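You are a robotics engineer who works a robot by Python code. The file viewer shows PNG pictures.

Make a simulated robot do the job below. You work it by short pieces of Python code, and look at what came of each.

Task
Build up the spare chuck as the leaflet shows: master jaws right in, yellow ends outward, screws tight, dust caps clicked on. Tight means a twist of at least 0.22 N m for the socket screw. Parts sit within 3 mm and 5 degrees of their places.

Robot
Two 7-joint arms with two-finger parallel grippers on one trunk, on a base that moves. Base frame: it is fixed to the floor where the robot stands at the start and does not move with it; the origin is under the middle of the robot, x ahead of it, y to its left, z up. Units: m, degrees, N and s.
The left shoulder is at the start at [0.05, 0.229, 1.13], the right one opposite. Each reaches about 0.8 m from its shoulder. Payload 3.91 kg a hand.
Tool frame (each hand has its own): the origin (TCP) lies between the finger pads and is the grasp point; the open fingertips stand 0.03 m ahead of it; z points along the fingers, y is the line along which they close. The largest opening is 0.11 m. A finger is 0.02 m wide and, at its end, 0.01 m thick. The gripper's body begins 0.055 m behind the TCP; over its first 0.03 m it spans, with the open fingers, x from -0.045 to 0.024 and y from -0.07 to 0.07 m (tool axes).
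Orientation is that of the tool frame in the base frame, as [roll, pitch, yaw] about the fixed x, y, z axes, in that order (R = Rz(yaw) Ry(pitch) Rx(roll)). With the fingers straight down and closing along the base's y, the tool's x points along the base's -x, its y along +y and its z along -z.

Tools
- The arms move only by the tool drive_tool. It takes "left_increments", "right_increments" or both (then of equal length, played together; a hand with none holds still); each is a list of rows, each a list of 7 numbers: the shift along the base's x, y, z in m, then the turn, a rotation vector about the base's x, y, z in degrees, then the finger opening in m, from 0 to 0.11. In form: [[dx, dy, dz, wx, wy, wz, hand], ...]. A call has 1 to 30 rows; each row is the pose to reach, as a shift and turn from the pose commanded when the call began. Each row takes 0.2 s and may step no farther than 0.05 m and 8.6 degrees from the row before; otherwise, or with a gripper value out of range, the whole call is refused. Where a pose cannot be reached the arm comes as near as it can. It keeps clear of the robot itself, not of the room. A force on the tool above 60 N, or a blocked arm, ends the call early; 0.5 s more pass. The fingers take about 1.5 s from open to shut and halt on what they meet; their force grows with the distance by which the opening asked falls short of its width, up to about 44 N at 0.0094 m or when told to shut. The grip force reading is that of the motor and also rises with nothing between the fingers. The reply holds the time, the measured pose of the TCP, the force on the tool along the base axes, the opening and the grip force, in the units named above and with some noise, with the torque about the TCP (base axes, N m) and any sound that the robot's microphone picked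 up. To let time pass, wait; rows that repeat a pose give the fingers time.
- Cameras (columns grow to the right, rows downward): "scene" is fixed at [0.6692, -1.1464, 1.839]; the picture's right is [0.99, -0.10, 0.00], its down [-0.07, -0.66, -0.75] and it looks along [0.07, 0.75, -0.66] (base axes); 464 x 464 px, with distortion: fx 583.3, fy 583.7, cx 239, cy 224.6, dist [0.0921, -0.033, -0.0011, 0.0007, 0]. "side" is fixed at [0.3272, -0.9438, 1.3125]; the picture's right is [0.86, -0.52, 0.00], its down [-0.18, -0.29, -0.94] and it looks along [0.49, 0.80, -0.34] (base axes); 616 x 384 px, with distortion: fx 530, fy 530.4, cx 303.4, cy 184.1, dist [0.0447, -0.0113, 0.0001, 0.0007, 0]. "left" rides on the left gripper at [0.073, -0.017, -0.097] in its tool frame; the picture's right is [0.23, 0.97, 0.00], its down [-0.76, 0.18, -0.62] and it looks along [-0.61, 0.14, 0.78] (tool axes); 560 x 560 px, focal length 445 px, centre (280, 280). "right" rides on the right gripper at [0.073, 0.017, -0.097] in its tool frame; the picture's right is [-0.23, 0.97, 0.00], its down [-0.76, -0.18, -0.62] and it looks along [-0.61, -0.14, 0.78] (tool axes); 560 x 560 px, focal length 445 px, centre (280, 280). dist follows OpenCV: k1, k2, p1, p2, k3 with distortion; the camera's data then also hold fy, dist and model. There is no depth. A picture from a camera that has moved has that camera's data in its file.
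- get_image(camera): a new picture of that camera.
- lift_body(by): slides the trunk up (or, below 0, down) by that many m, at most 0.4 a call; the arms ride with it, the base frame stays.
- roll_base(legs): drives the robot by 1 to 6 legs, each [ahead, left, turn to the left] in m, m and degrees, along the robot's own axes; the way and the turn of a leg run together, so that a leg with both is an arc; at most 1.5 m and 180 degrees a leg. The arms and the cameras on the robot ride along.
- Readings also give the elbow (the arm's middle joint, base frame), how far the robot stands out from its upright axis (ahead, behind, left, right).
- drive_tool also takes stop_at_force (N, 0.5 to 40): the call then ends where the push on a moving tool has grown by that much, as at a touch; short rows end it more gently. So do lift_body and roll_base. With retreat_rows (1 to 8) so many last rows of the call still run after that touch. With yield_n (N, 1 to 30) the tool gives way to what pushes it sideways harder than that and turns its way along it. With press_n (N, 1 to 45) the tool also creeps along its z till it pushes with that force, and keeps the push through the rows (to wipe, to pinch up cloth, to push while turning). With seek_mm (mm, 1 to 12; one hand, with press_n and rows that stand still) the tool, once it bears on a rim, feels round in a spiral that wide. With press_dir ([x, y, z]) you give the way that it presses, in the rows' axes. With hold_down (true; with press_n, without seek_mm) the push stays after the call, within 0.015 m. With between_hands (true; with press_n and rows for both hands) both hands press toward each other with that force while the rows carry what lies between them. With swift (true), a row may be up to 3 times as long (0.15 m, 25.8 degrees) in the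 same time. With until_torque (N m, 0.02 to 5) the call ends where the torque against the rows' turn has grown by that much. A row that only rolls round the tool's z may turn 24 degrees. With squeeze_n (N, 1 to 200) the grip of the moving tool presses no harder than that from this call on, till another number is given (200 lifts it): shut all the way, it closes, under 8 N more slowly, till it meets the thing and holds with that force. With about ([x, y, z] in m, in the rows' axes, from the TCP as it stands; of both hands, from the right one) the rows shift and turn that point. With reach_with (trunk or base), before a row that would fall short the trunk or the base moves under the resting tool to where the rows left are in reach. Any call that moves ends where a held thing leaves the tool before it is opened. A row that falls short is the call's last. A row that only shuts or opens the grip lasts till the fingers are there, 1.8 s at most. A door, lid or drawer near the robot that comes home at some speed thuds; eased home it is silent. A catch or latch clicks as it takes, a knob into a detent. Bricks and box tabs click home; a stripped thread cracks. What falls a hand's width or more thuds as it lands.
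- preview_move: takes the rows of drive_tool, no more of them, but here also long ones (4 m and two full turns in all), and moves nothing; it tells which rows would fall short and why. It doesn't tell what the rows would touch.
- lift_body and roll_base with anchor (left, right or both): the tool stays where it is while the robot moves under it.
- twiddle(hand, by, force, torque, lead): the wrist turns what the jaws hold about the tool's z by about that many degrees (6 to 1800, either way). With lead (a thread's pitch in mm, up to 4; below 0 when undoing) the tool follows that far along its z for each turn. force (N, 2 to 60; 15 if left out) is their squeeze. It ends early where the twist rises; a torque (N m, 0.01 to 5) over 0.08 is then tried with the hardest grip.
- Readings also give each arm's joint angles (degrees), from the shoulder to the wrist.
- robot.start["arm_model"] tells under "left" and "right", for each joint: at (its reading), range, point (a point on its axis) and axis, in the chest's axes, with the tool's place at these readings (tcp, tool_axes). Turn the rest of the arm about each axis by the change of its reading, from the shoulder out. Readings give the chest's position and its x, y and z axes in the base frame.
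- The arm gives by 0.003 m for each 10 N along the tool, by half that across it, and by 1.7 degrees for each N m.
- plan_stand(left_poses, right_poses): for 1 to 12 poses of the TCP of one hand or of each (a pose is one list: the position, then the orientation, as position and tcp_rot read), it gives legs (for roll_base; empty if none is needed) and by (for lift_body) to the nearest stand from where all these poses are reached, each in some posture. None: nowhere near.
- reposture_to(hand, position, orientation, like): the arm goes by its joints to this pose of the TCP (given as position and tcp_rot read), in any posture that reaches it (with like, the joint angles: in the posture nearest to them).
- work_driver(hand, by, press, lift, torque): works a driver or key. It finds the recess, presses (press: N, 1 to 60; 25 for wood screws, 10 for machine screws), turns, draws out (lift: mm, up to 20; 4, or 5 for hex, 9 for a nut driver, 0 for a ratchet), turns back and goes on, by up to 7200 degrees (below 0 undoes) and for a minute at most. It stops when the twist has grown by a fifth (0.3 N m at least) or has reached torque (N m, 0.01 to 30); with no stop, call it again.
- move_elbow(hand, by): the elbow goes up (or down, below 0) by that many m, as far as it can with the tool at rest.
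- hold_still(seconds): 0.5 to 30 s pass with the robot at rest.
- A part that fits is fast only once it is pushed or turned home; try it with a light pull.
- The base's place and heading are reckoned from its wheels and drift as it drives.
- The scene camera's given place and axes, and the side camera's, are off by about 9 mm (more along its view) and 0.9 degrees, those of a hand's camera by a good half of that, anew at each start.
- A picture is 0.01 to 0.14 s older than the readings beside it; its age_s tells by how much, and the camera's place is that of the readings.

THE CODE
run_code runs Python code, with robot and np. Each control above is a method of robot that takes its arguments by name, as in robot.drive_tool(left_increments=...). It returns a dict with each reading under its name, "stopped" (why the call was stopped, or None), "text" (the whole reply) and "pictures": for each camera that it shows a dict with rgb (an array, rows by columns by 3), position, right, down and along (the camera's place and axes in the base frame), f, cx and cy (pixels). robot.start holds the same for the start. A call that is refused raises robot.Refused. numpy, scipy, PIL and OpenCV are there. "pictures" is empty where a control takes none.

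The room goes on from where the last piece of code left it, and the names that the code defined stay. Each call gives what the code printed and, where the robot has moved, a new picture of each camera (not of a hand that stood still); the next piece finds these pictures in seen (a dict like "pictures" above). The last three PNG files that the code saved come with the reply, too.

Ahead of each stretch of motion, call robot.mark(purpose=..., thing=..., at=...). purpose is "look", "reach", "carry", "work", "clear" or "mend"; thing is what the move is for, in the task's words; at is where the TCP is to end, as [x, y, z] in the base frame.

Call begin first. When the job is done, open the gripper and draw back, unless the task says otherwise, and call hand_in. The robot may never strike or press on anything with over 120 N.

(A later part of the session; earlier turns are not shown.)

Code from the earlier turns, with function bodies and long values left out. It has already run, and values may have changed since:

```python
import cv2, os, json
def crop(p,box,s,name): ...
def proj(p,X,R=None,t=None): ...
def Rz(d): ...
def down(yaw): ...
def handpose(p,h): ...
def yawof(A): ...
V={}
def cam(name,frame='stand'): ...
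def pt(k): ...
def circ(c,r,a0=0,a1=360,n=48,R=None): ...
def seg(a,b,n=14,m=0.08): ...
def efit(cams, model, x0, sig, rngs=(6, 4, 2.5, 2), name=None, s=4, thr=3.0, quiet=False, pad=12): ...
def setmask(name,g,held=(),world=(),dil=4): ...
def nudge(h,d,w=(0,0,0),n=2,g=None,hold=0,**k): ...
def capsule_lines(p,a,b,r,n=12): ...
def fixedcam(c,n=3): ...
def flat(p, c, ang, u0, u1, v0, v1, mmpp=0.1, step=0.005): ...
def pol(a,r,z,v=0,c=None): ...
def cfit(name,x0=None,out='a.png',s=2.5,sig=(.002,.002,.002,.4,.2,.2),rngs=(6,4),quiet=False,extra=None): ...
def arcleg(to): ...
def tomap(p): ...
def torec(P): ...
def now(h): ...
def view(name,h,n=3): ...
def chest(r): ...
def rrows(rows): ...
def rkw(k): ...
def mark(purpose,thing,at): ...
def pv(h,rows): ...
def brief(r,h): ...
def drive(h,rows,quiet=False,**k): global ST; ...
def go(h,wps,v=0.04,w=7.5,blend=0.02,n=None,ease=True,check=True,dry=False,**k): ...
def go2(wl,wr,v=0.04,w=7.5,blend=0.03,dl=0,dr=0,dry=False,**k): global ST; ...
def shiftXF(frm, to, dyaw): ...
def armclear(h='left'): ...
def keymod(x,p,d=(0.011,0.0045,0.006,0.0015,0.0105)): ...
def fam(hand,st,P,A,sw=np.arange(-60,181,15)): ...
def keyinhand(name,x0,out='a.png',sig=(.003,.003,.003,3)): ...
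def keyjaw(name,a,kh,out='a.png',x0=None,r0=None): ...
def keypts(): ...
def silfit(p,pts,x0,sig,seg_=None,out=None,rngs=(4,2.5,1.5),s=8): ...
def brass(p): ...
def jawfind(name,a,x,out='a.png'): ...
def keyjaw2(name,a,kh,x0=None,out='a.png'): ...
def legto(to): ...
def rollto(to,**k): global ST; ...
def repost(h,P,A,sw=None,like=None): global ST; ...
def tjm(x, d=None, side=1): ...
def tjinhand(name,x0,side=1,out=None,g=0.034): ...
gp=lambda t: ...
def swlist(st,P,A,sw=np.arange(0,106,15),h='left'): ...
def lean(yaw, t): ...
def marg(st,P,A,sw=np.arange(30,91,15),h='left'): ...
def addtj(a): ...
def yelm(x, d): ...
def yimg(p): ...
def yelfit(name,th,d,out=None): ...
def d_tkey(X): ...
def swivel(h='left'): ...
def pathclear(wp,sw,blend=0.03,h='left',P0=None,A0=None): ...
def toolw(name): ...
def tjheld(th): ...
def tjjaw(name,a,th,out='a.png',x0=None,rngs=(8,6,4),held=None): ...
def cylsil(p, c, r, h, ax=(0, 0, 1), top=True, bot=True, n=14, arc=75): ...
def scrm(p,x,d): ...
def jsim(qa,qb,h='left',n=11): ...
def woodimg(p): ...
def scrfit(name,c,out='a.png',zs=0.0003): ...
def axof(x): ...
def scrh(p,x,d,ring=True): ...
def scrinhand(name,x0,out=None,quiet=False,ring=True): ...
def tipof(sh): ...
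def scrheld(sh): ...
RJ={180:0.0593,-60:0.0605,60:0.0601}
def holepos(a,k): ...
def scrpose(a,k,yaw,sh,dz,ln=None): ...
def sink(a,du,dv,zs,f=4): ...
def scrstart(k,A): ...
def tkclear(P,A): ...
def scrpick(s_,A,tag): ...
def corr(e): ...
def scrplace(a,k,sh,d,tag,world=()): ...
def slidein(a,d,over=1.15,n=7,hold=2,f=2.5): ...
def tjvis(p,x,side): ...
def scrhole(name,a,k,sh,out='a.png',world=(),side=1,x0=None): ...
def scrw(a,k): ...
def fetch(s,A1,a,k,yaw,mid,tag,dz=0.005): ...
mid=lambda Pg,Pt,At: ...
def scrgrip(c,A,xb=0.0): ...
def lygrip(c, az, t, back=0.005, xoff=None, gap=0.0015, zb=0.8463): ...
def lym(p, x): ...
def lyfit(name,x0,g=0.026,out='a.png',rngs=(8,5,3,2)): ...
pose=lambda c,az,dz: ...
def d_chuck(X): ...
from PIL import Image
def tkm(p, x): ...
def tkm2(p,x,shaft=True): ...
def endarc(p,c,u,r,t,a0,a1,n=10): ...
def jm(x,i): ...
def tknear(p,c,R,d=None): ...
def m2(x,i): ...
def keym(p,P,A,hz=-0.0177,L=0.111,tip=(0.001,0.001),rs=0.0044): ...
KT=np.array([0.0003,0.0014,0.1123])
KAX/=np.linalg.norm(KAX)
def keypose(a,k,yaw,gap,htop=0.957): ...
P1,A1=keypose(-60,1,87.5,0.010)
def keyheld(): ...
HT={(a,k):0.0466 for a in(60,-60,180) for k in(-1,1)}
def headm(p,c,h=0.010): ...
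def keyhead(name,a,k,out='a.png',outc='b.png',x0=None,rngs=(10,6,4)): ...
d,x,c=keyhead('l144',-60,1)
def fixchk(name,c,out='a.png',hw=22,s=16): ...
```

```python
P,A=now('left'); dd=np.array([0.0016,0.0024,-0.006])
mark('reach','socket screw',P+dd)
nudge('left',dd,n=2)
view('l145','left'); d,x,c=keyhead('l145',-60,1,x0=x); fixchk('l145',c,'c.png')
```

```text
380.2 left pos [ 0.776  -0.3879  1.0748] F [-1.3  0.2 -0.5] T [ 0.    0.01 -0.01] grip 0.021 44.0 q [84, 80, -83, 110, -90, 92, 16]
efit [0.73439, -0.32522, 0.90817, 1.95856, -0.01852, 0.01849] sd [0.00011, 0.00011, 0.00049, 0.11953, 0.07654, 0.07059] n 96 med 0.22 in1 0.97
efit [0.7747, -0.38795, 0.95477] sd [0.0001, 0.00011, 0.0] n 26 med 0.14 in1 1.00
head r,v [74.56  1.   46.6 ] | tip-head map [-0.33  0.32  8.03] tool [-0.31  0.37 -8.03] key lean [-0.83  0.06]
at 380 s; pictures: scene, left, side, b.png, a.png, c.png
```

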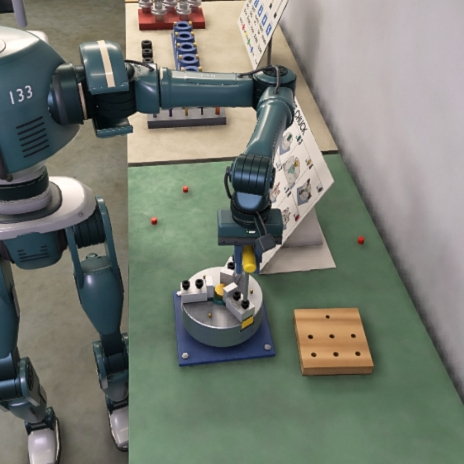

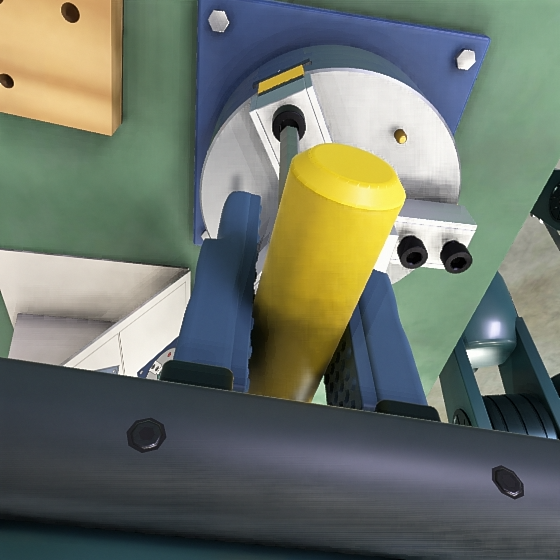

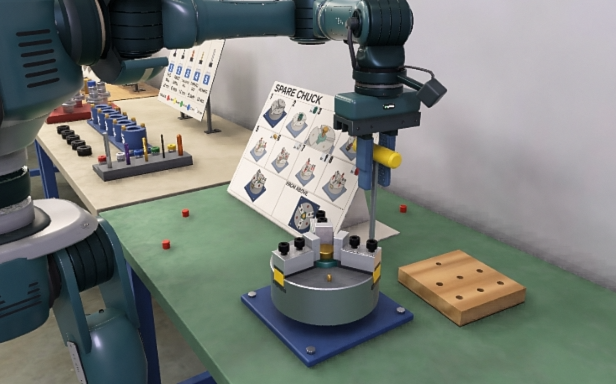

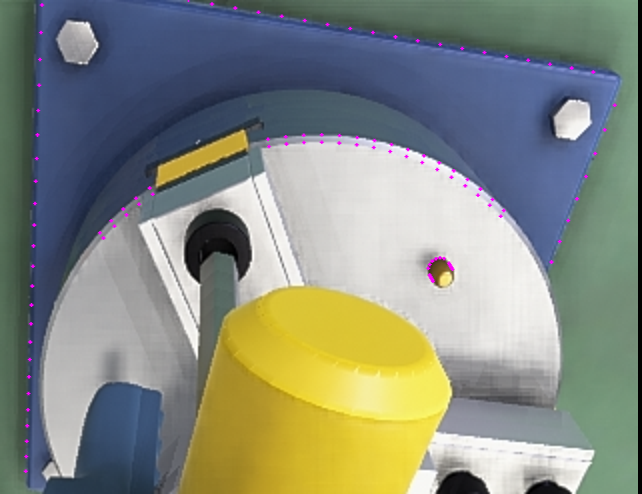

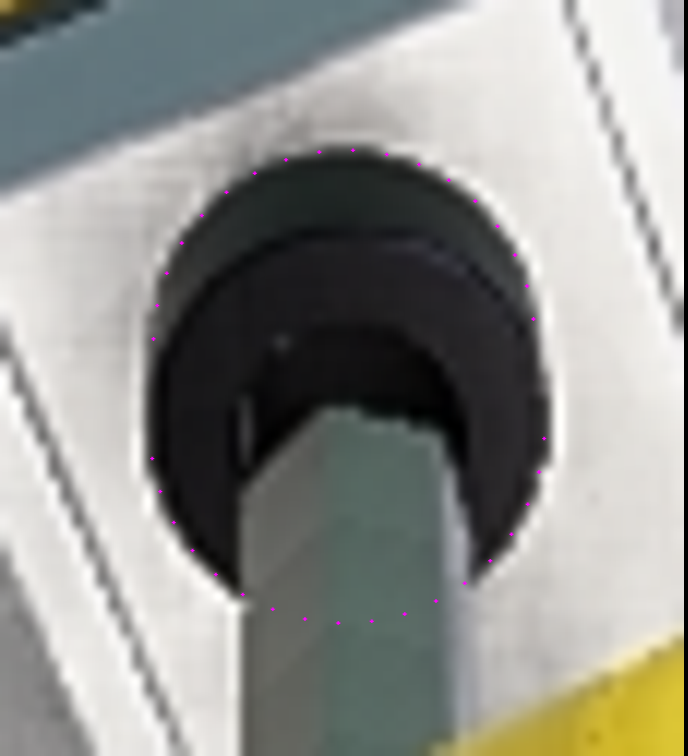

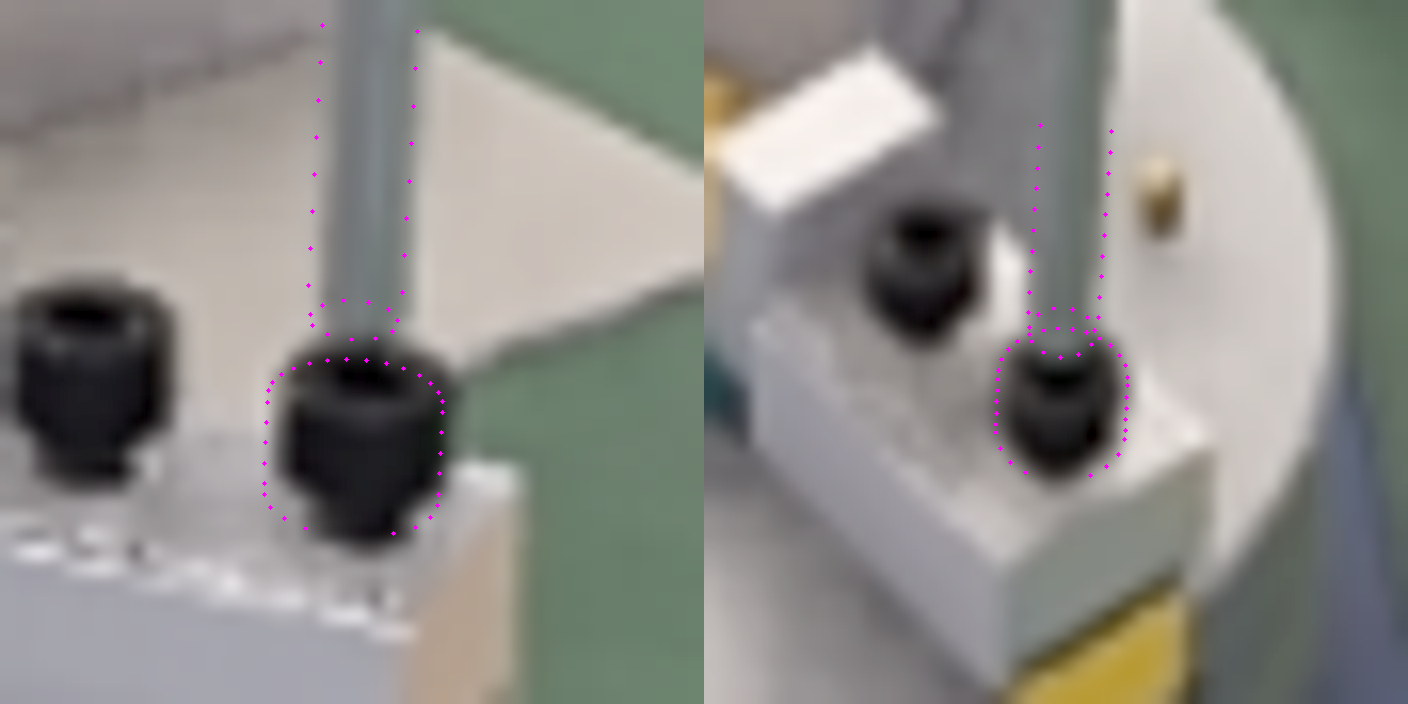

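```python
P,A=now('left')
mark('work','socket screw',P-[0,0,0.016])
r=robot.work_driver(hand='left',by=1800,press=10,lift=5,torque=0.32); ST=r
print(r['text'])
view('l146','left'); P,A=handpose(V['l146'],'left'); print(P,yawof(A),A[:,2],'tip',P+A@KT)
Image.fromarray(V['l146']['rgb']).resize((1120,1120),Image.BICUBIC).save('a.png')
q=fixedcam('side',8); crop(q,(260,170,420,300),7,'b.png')
```

```text
time: 429.0
left_position: [0.7859, -0.3741, 1.0695]
left_tcp_rot: [179.8, -0.6, -28.1]
left_wrist_force: [-0.1, 0.7, 4.4]
left_mean force: [-0.04, 0.47, 3.7]
left_wrist_torque: [0.06, -0.01, 0.01]
left_grip_width: 0.021
left_gripper_force: 43.7
left_joint angles: [73.1, 79.1, -71.1, 110.3, -92.7, 92.9, 78.3]
left_elbow: [0.8502, -0.0786, 1.2431]
right_position: [0.0504, -0.4993, 1.2059]
right_tcp_rot: [-179.9, 0.0, -45.4]
right_wrist_force: [-0.1, -0.1, -0.5]
right_mean force: [-0.04, 0.11, 0.03]
right_wrist_torque: [-0.01, 0.05, -0.02]
right_grip_width: 0.0408
right_gripper_force: 0.0
right_joint angles: [117.9, 79.2, -92.6, 120.0, -72.3, 108.6, 13.3]
right_elbow: [-0.1773, -0.3339, 1.2971]
trunk travel left (down, up): [-0.479, 0.024]
robot x, y, heading: [0.3007, -0.0888, -75.9]
stands out: [0.452, 0.295, 0.592, 0.593]
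chest position: [0.3057, -0.0888, 1.2586]
chest axes: [[0.2465, -0.9691, 0.0003], [0.9691, 0.2465, 0.0003], [-0.0003, 0.0002, 1.0]]
turned: 0.0
stopped: the bit has found no recess
[ 0.7758 -0.3886  1.0685] 149.4093147390079 [ 0.0059 -0.0068 -1.    ] tip [ 0.7761 -0.3907  0.9562]
at 429 s; pictures: scene, left, side, a.png, b.png
```

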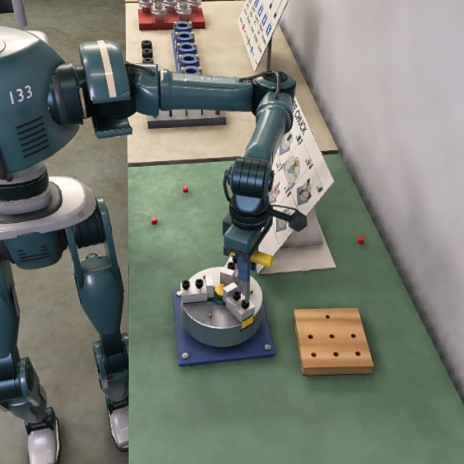

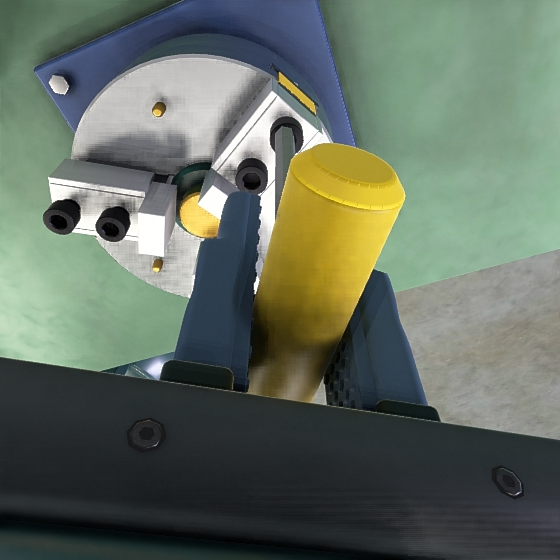

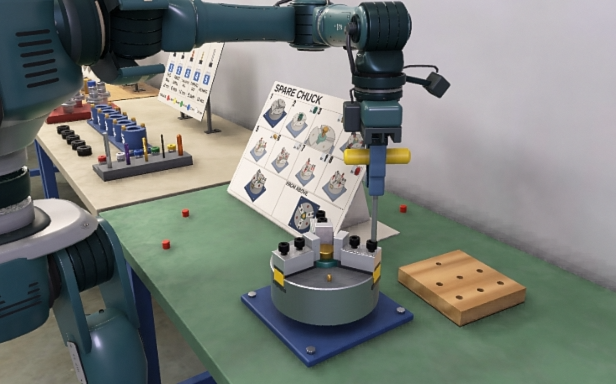

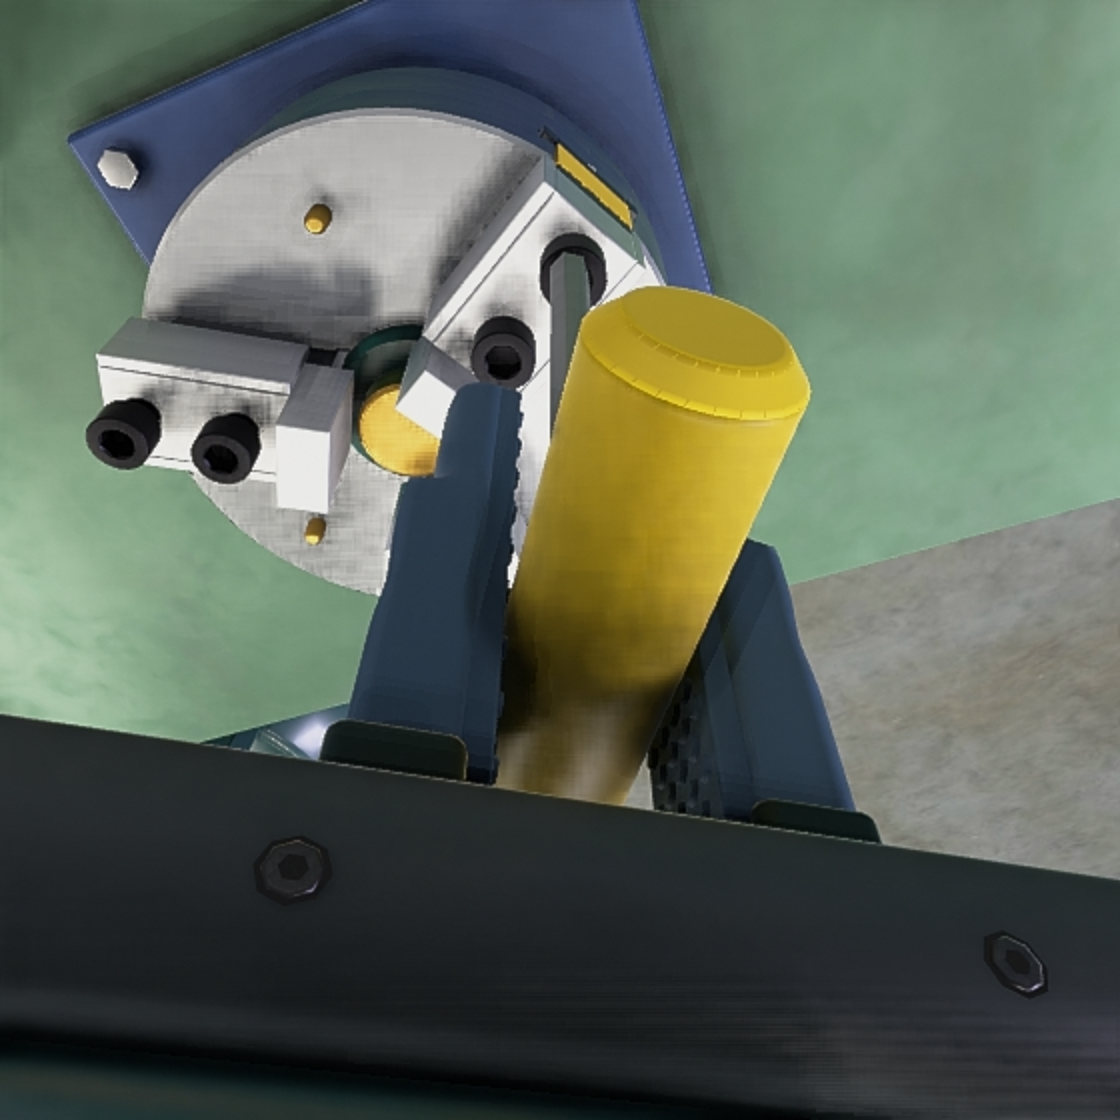

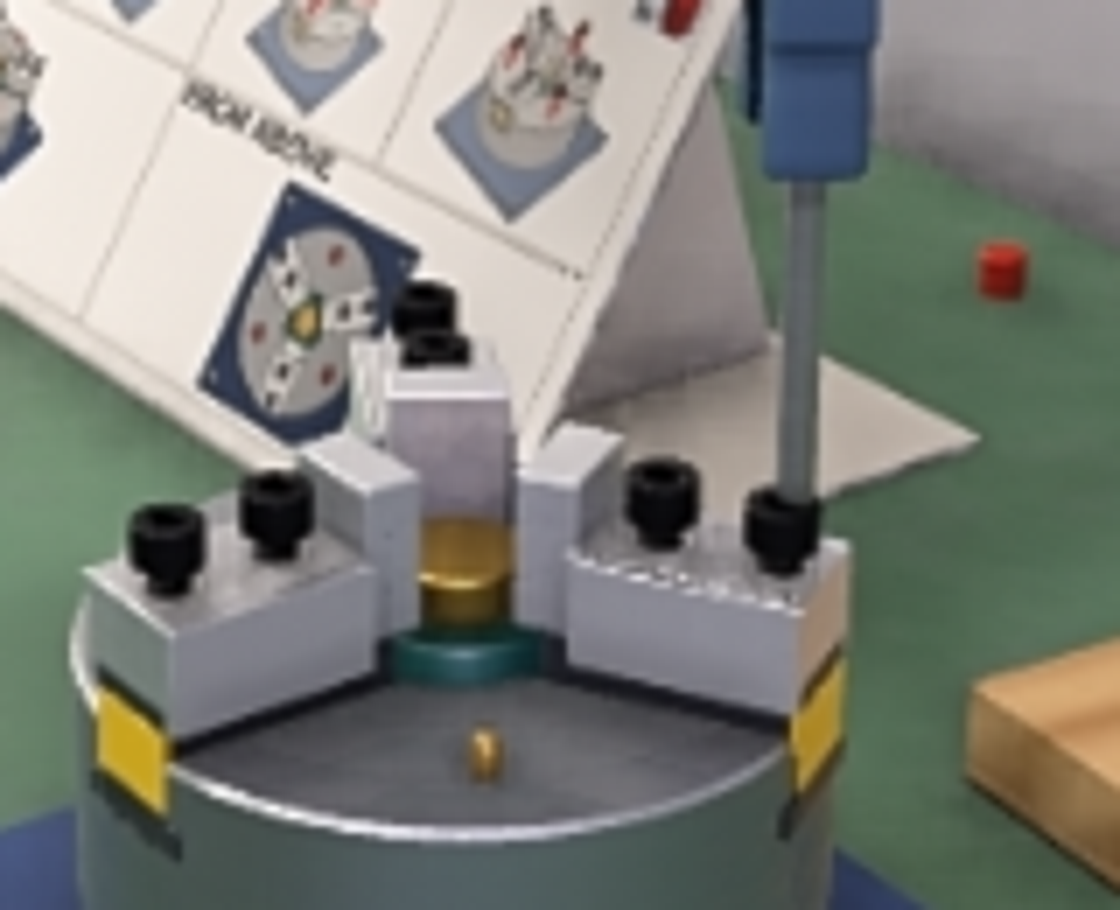

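```python
def enh(p,box,s,g=0.5,lo=0,hi=140):
    im=np.array(Image.fromarray(p['rgb']).crop(box).resize(((box[2]-box[0])*s,(box[3]-box[1])*s),Image.BICUBIC)).astype(float)
    return (255*np.clip((im-lo)/(hi-lo),0,1)**g).astype(np.uint8)
view('l146','left',n=12)
Image.fromarray(np.hstack([enh(V[n],(255,95,320,220),10,g=0.7) for n in('l145','l146')])).save('a.png')
Image.fromarray(enh(V['l146'],(30,140,290,260),6,g=0.6,hi=110)).save('b.png')
```

```text
at 429 s; pictures: a.png, b.png
```

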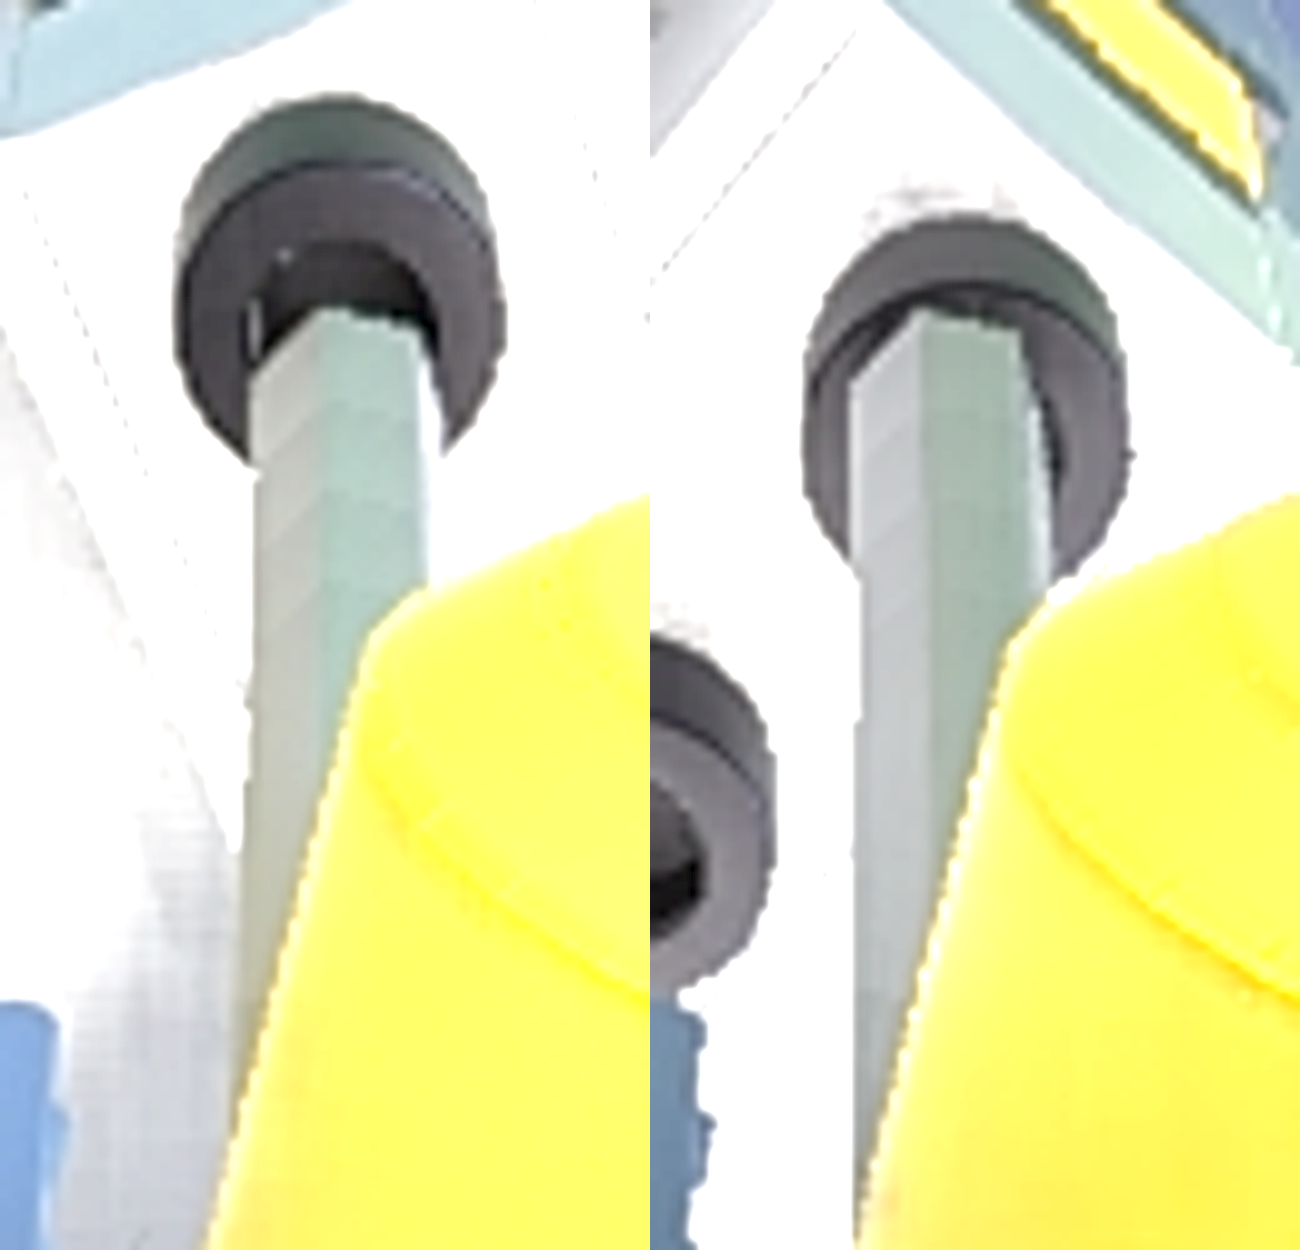

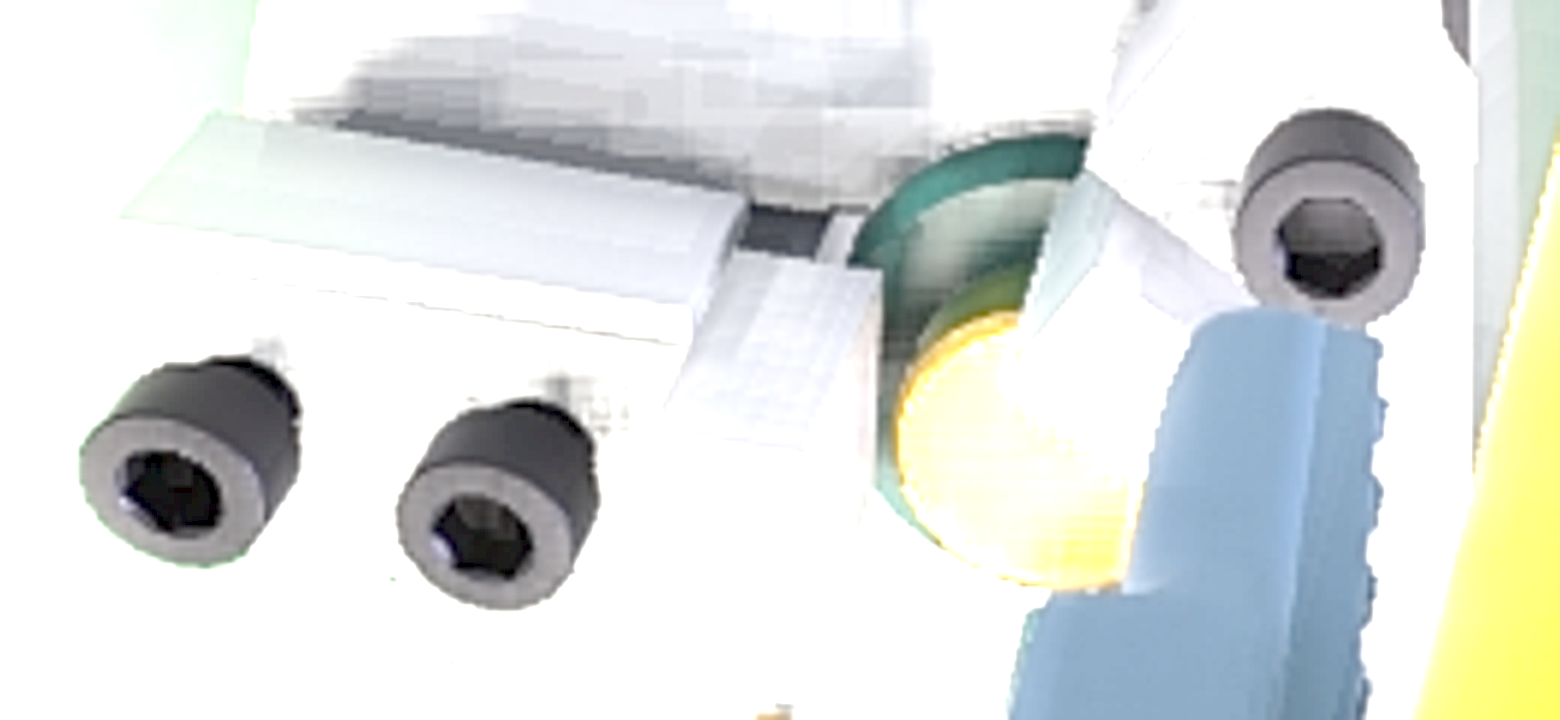

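```python
def darkimg(p,hi=110):
    q=dict(p); a=p['rgb'].astype(float).mean(2); y=(255*np.clip(a/hi,0,1)**0.7).astype(np.uint8); q['rgb']=np.dstack([y]*3); q.pop('_f',None); return q
def hexpts(c,af,ang,R=None):
    a=np.radians(ang+30+60*np.arange(7)); X=np.c_[np.cos(a),np.sin(a),0*a]*af/np.sqrt(3)
    return (X if R is None else X@R.T)+np.array(c)
def hexm(c,af,ang,n=5,R=None,idx=range(6)):
    X=hexpts(c,af,ang,R); return [seg(X[i],X[i+1],n,0.15) for i in idx]
def tipfit(name,out='a.png',quiet=False):
    tc=cam(name,'tool')
    def m(y,i):
        T=np.r_[y[:2],KT[2]]; X=hexpts(T,y[2],y[3]); B=hexpts([0.0003,0,-0.0177],y[2],y[3])
        f=lambda j,t:X[j]+(B[j]-X[j])*t
        return [seg(X[5],X[6],6,0.2),seg(X[4],X[5],6,0.2),seg(f(4,0.02),f(4,0.25),12),seg(f(1,0.03),f(1,0.12),6)]
    return efit([tc],m,[KT[0],KT[1],0.0079,0],[.001,.001,.0001,0.5],rngs=(6,3,2),name=out,s=10,quiet=quiet)
y=tipfit('l143','a.png'); y=tipfit('l146','b.png')
```

```text
efit [9e-05, 0.00149, 0.00787, 0.02728] sd [0.00013, 9e-05, 9e-05, 0.49629] n 30 med 0.15 in1 1.00
efit [-0.00034, -0.00084, 0.00794, -0.04516] sd [0.00013, 9e-05, 9e-05, 0.49602] n 30 med 0.19 in1 0.97
at 429 s; pictures: a.png, b.png
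```

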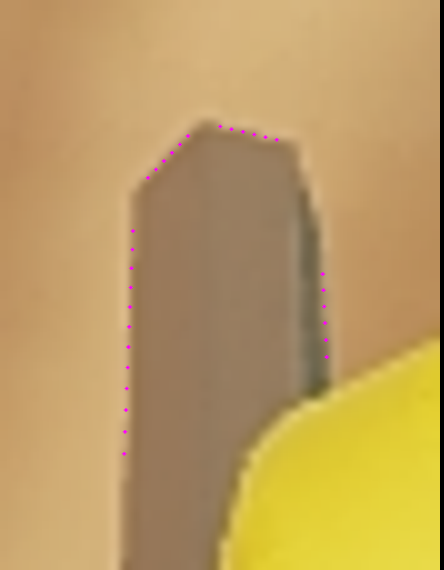

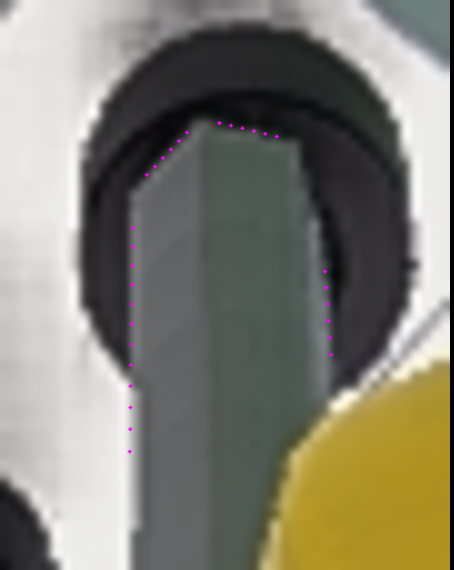

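```python
KT0=KT.copy(); KT=np.array([-0.0003,-0.00085,0.1123]); KAX=np.array([-0.0005,-0.0065,1.0]); KAX/=np.linalg.norm(KAX)
d,x6,c6=keyhead('l146',-60,1,x0=x,out='c.png',outc='b.png')
from scipy.ndimage import map_coordinates
def hexang(p,c,mask=None):
    # six-fold phase of the darkness on rings between the flats and the corners
    g=p['rgb'].astype(float).mean(2); th=np.arange(0,360,2.); out=[]
    S=0;W=0
    I=[];M=[]
    for rr in(0.0042,0.0044,0.0046):
        uv=proj(p,np.array(c)+np.c_[rr*np.cos(np.radians(th)),rr*np.sin(np.radians(th)),0*th])-0.5
        I.append(map_coordinates(g,uv[:,::-1].T,order=1)); M.append(~mask[uv[:,1].round().astype(int),uv[:,0].round().astype(int)] if mask is not None else np.ones(len(th),bool))
    I=np.mean(I,0); M=np.all(M,0); t=np.radians(th[M])
    B=np.c_[np.ones(len(t)),np.cos(t),np.sin(t),np.cos(2*t),np.sin(2*t),np.cos(6*t),np.sin(6*t)]; k=np.linalg.lstsq(B,I[M],rcond=None)[0]
    return (np.degrees(np.arctan2(k[6],k[5]))/6)%60,np.hypot(k[5],k[6]),M.mean()   # azimuth of a flat's normal
def sock(name,x,a,k,s=14,ret=False):
    setmask(name,0.021,keyheld(),dil=1); p=cam(name)
    c0=pol(a,RJ[a]+k*0.0135,x[2]+HT[(a,k)],c=x)
    c=efit([p],lambda y,i:headm(p,y),c0,[.001,.001,0],rngs=(4,3,2),quiet=True)
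    an=hexang(p,c,p['mask']); print(name,a,k,'r,v',(Rz(x[3]+a).T@(c-x[:3])*1000).round(2),'flat az %.1f amp %.1f vis %.2f'%an)
    im=flat(dict(p,rgb=darkimg(p,100)['rgb']),c,0,-0.011,0.011,-0.011,0.011,mmpp=0.05,step=1)
    for u in hexpts([0,0,0],0.0082,an[0]): cv2.circle(im,(int((u[0]+0.011)/5e-5),int((0.011-u[1])/5e-5)),3,(255,0,255),-1)
    return im,c,an
x5=cfit('l145',x,out=None,quiet=True)
T=[sock('l144',cfit('l144',x,out=None,quiet=True),-60,1)[0],sock('l145',x5,-60,1)[0],sock('l146',x6,-60,1)[0]]
T2=[sock('l146',x6,-60,-1)[0],sock('l146',x6,180,-1)[0],sock('l146',x6,180,1)[0]]
Image.fromarray(np.vstack([np.hstack(T),np.hstack(T2)])).save('a.png')
```

```text
efit [0.73403, -0.32571, 0.91164, 2.5922, 0.00896, -0.10044] sd [6e-05, 0.00011, 0.00026, 0.08557, 0.07409, 0.06803] n 124 med 0.17 in1 0.93
efit [0.77455, -0.3887, 0.95824] sd [0.00012, 0.0001, 0.0] n 21 med 0.12 in1 1.00
head r,v [74.9  0.2 46.6] | tip-head map [ 2.13  0.27 -2.01] tool [ 1.68 -1.32  2.02] key lean [ 0.5  -0.05]
l144 -60 1 r,v [74.55  0.98 46.6 ] flat az 16.7 amp 5.2 vis 0.42
l145 -60 1 r,v [75.   0.4 46.6] flat az 37.3 amp 3.4 vis 0.53
l146 -60 1 r,v [74.91  0.2  46.6 ] flat az 0.0 amp 0.0 vis 0.00
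l146 -60 -1 r,v [47.67  0.17 46.6 ] flat az 27.3 amp 5.2 vis 1.00
l146 180 -1 r,v [45.8  0.  46.6] flat az 0.0 amp 0.0 vis 0.00
l146 180 1 r,v [72.8 -0.  46.6] flat az 0.0 amp 0.0 vis 0.00
at 429 s; pictures: b.png, c.png, a.png
```

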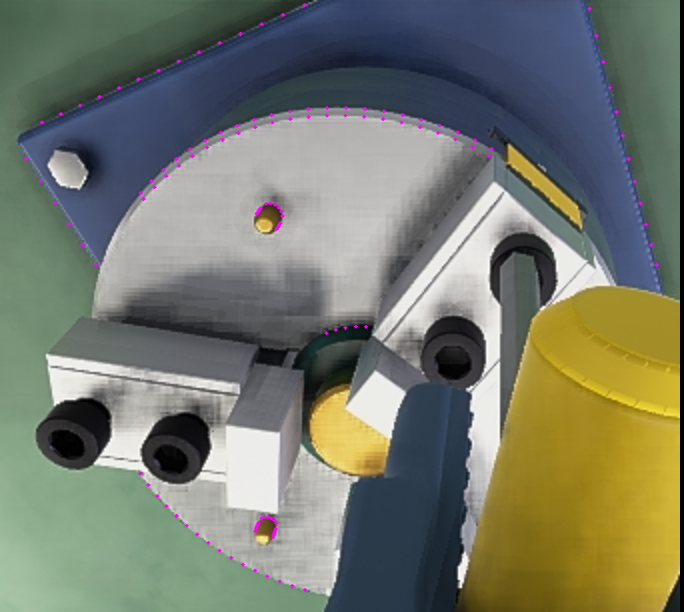

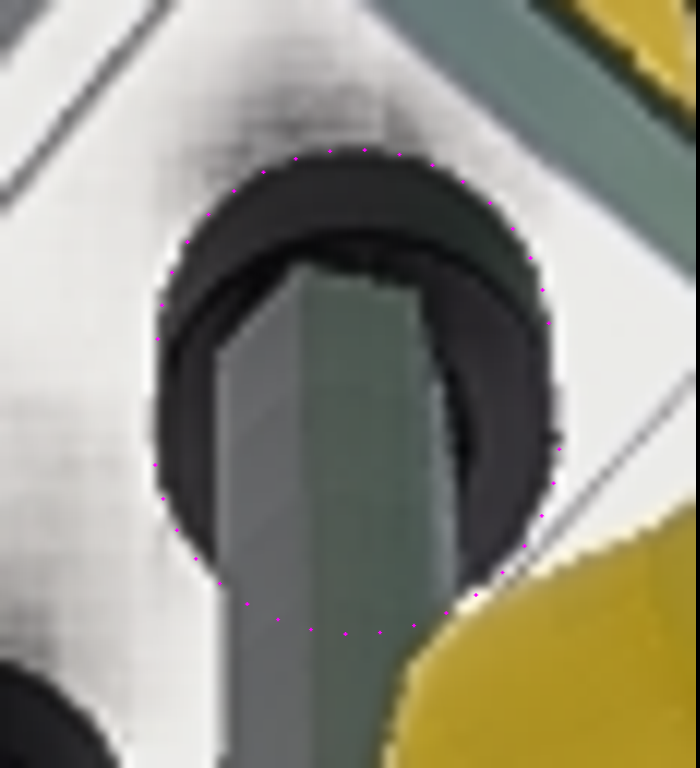

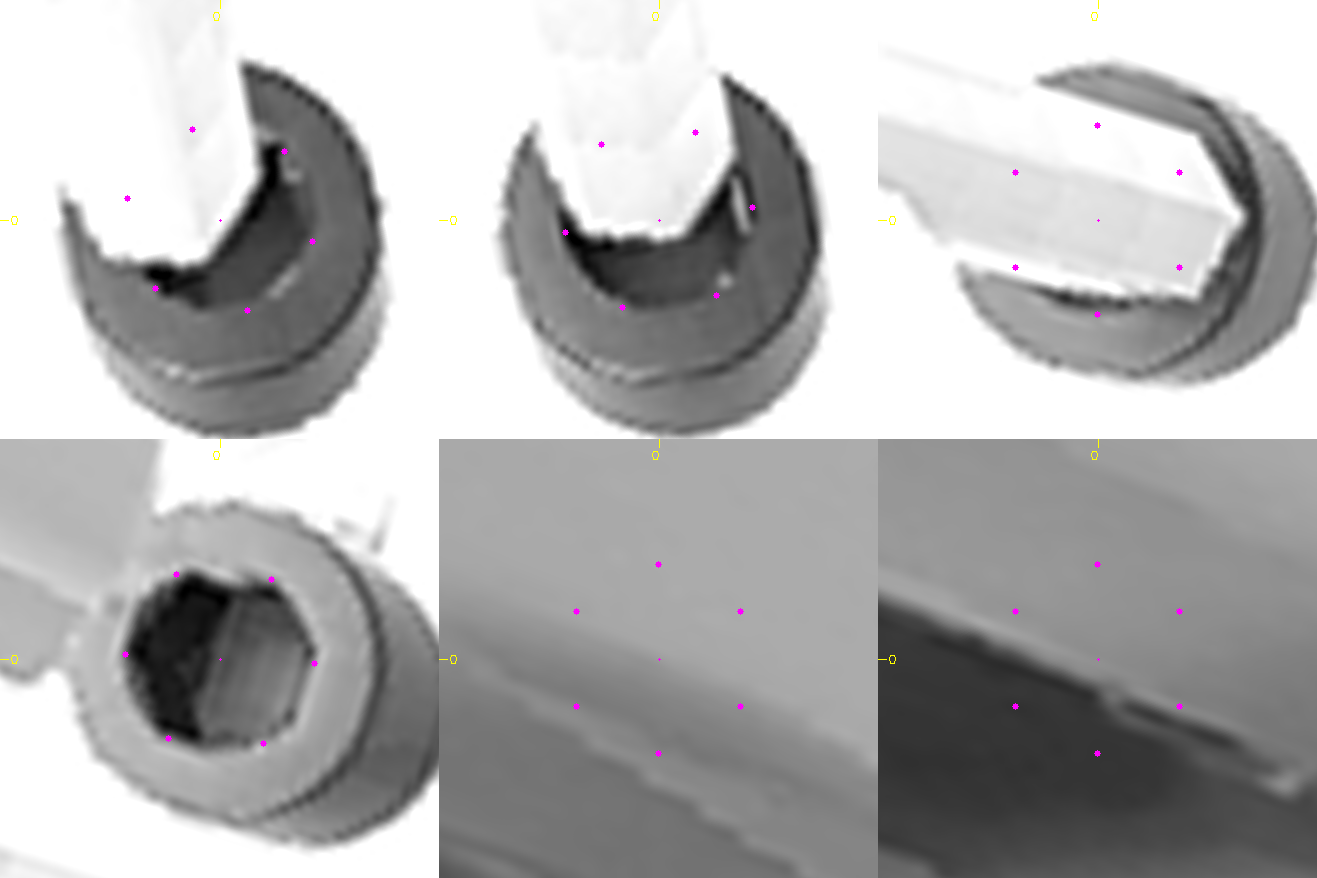

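```python
view('l146','left',n=25)
T2=[]
for a,k in((-60,-1),(60,-1),(60,1)):
    im,c_,an=sock('l146',x6,a,k)
    p=cam('l146'); q=dict(p); q['rgb']=(255*np.clip(p['rgb'].astype(float)/75,0,1)**0.9).astype(np.uint8); q.pop('_f',None)
    im=flat(q,c_,0,-0.009,0.009,-0.009,0.009,mmpp=0.035,step=1)
    for u in hexpts([0,0,0],0.0082,an[0]): cv2.circle(im,(int((u[0]+0.009)/3.5e-5),int((0.009-u[1])/3.5e-5)),3,(255,0,255),-1)
    T2.append(im)
T=[]
for n_,x_ in(('l144',x),('l145',x5),('l146',x6)):
    im,c_,an=sock(n_,x_,-60,1)
    p=cam(n_); q=dict(p); q['rgb']=(255*np.clip(p['rgb'].astype(float)/75,0,1)**0.9).astype(np.uint8); q.pop('_f',None)
    T.append(flat(q,c_,0,-0.009,0.009,-0.009,0.009,mmpp=0.035,step=1))
Image.fromarray(np.vstack([np.hstack(T2),np.hstack(T)])).save('a.png')
```

```text
l146 -60 -1 r,v [47.67  0.17 46.6 ] flat az 27.4 amp 5.4 vis 1.00
l146 60 -1 r,v [47.26 -0.03 46.6 ] flat az 29.7 amp 7.7 vis 1.00
l146 60 1 r,v [74.45  0.12 46.6 ] flat az 47.3 amp 1.5 vis 1.00
l144 -60 1 r,v [75.39  1.86 46.6 ] flat az 16.8 amp 5.5 vis 0.42
l145 -60 1 r,v [75.   0.4 46.6] flat az 37.3 amp 3.4 vis 0.53
l146 -60 1 r,v [74.91  0.2  46.6 ] flat az 0.0 amp 0.0 vis 0.00
at 429 s; pictures: a.png
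```

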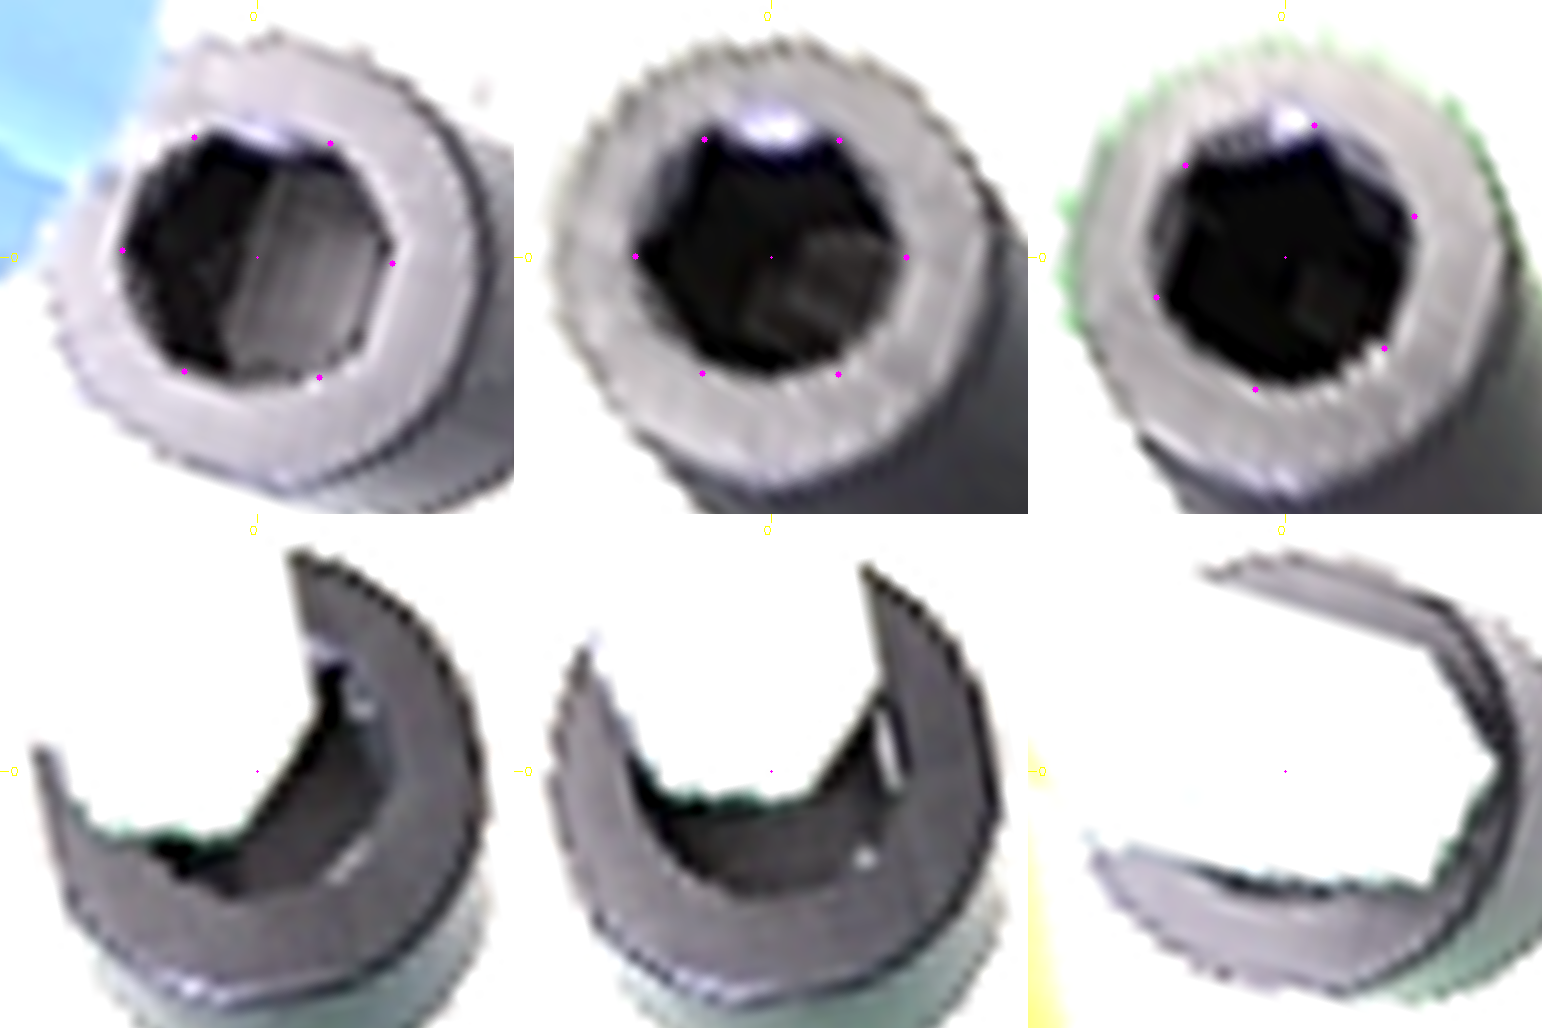

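```python
KT=np.array([0.0003,-0.0010,0.1105])
d,x6,c6=keyhead('l146',-60,1,x0=x6,out=None,outc=None)
P,A=now('left'); T=P+A@KT
ctr=T-d     # head top centre in the hand's own reckoning
A1=down(225); P1=ctr+[0,0,0.006]-A1@KT
mark('mend','socket screw',P1)
r=go('left',[(P+[0,0,0.006],A,0.0),(P1,A1,0.0)],v=0.01,w=8,blend=0.002)
view('l147','left',n=8); d,x7,c7=keyhead('l147',-60,1,x0=x6)
y=tipfit('l147','c.png')
```

```text
efit [0.73404, -0.32572, 0.91167, 2.59455, 0.00442, -0.10128] sd [6e-05, 0.00011, 0.00026, 0.08526, 0.07415, 0.0678] n 123 med 0.16 in1 0.93
efit [0.77455, -0.38871, 0.95827] sd [0.00012, 0.0001, 0.0] n 21 med 0.13 in1 1.00
head r,v [74.89  0.21 46.6 ] | tip-head map [ 2.71  0.11 -0.23] tool [ 2.27 -1.47  0.24] key lean [ 0.5  -0.05]
431.9 left pos [ 0.7758 -0.389   1.0719] F [ 0.2  0.2 -1.2] T [ 0.    0.01 -0.01] grip 0.021 44.1 q [71, 78, -68, 110, -93, 94, 154]
  cam-tcp [ 0.7747 -0.3895  1.073 ] yaw -135.02 z-axis [ 0.0045 -0.0007 -1.    ]
efit [0.73288, -0.32707, 0.91186, 3.57271, 0.01346, -0.00044] sd [0.00031, 0.00018, 0.00065, 0.16107, 0.09773, 0.09883] n 27 med 0.14 in1 1.00
efit [0.77424, -0.3906, 0.95846] sd [0.0001, 0.00011, 0.0] n 22 med 0.10 in1 1.00
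head r,v [75.8  -0.67 46.6 ] | tip-head map [0.47 1.92 4.01] tool [ 1.7  -1.02 -4.01] key lean [-0.03  0.2 ]
efit [0.0003, -0.00101, 0.00792, -0.02494] sd [0.00013, 9e-05, 9e-05, 0.49574] n 30 med 0.13 in1 0.97
at 432 s; pictures: scene, left, side, b.png, a.png, c.png
```

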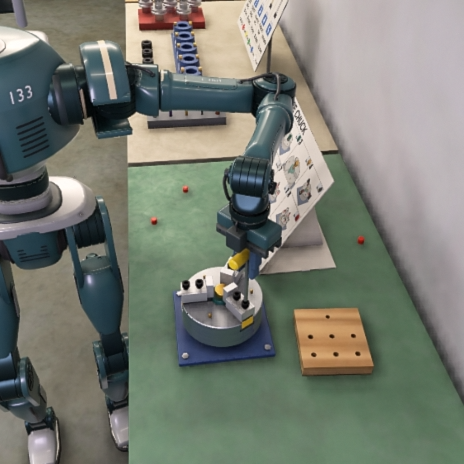

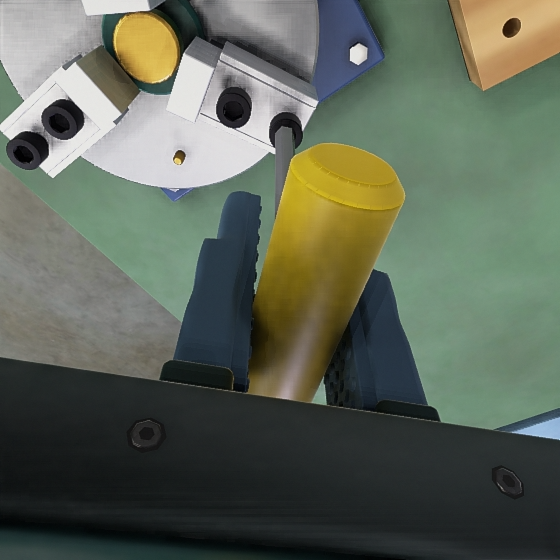

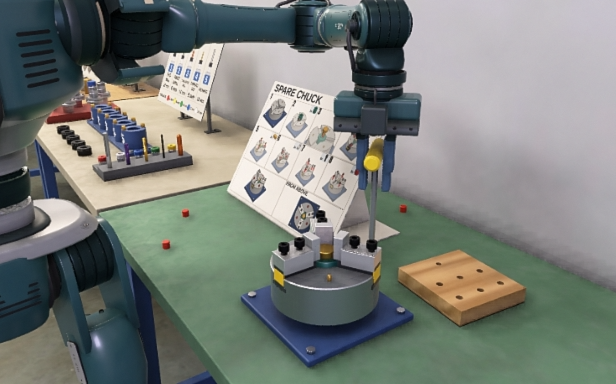

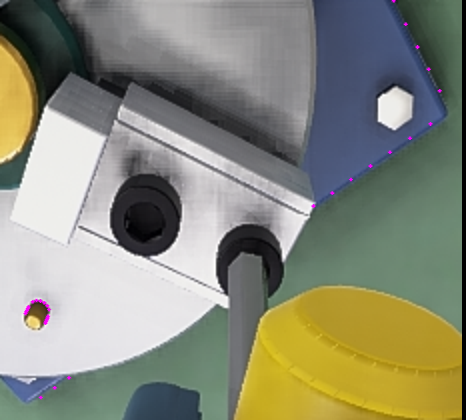

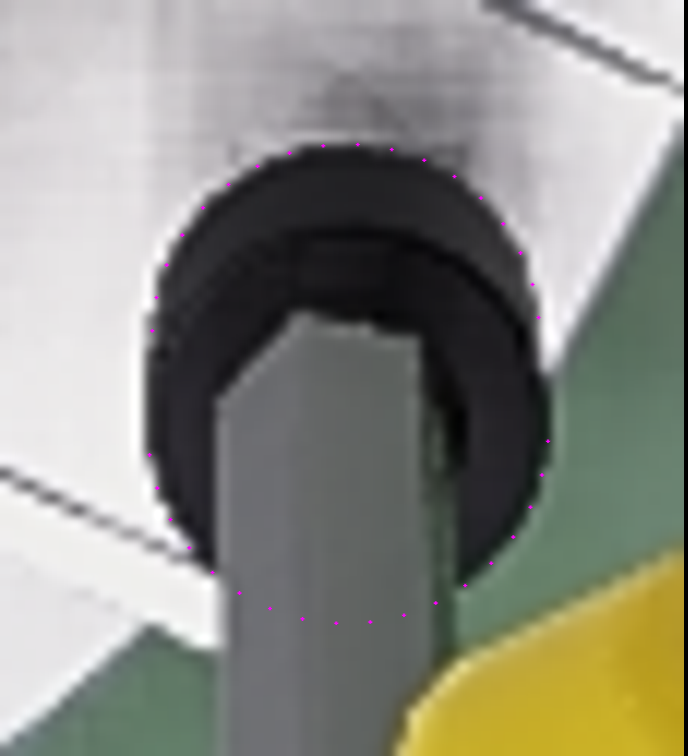

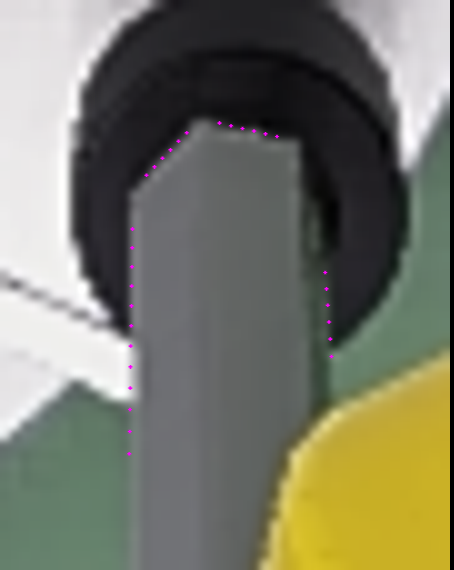

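```python
nudge('left',[-0.0003,-0.0015,0.0],n=2)
view('l148','left',n=8); d,x8,c8=keyhead('l148',-60,1,x0=x7,outc=None); fixchk('l148',c8,'c.png')
```

```text
432.6 left pos [ 0.7744 -0.3902  1.0709] F [-0.4 -0.5 -0.6] T [-0.03  0.01  0.01] grip 0.021 44.6 q [71, 78, -68, 110, -93, 95, 154]
efit [0.73356, -0.32707, 0.91174, 2.61014, 0.02355, -0.00695] sd [0.0003, 0.00018, 0.00066, 0.14751, 0.09375, 0.09873] n 28 med 0.13 in1 1.00
efit [0.77383, -0.39015, 0.95834] sd [0.0001, 0.00011, 0.0] n 23 med 0.13 in1 1.00
head r,v [74.83 -0.07 46.6 ] | tip-head map [-0.71  0.4   3.64] tool [-0.21 -0.77 -3.64] key lean [0.   0.18]
at 433 s; pictures: scene, side, a.png, c.png
```

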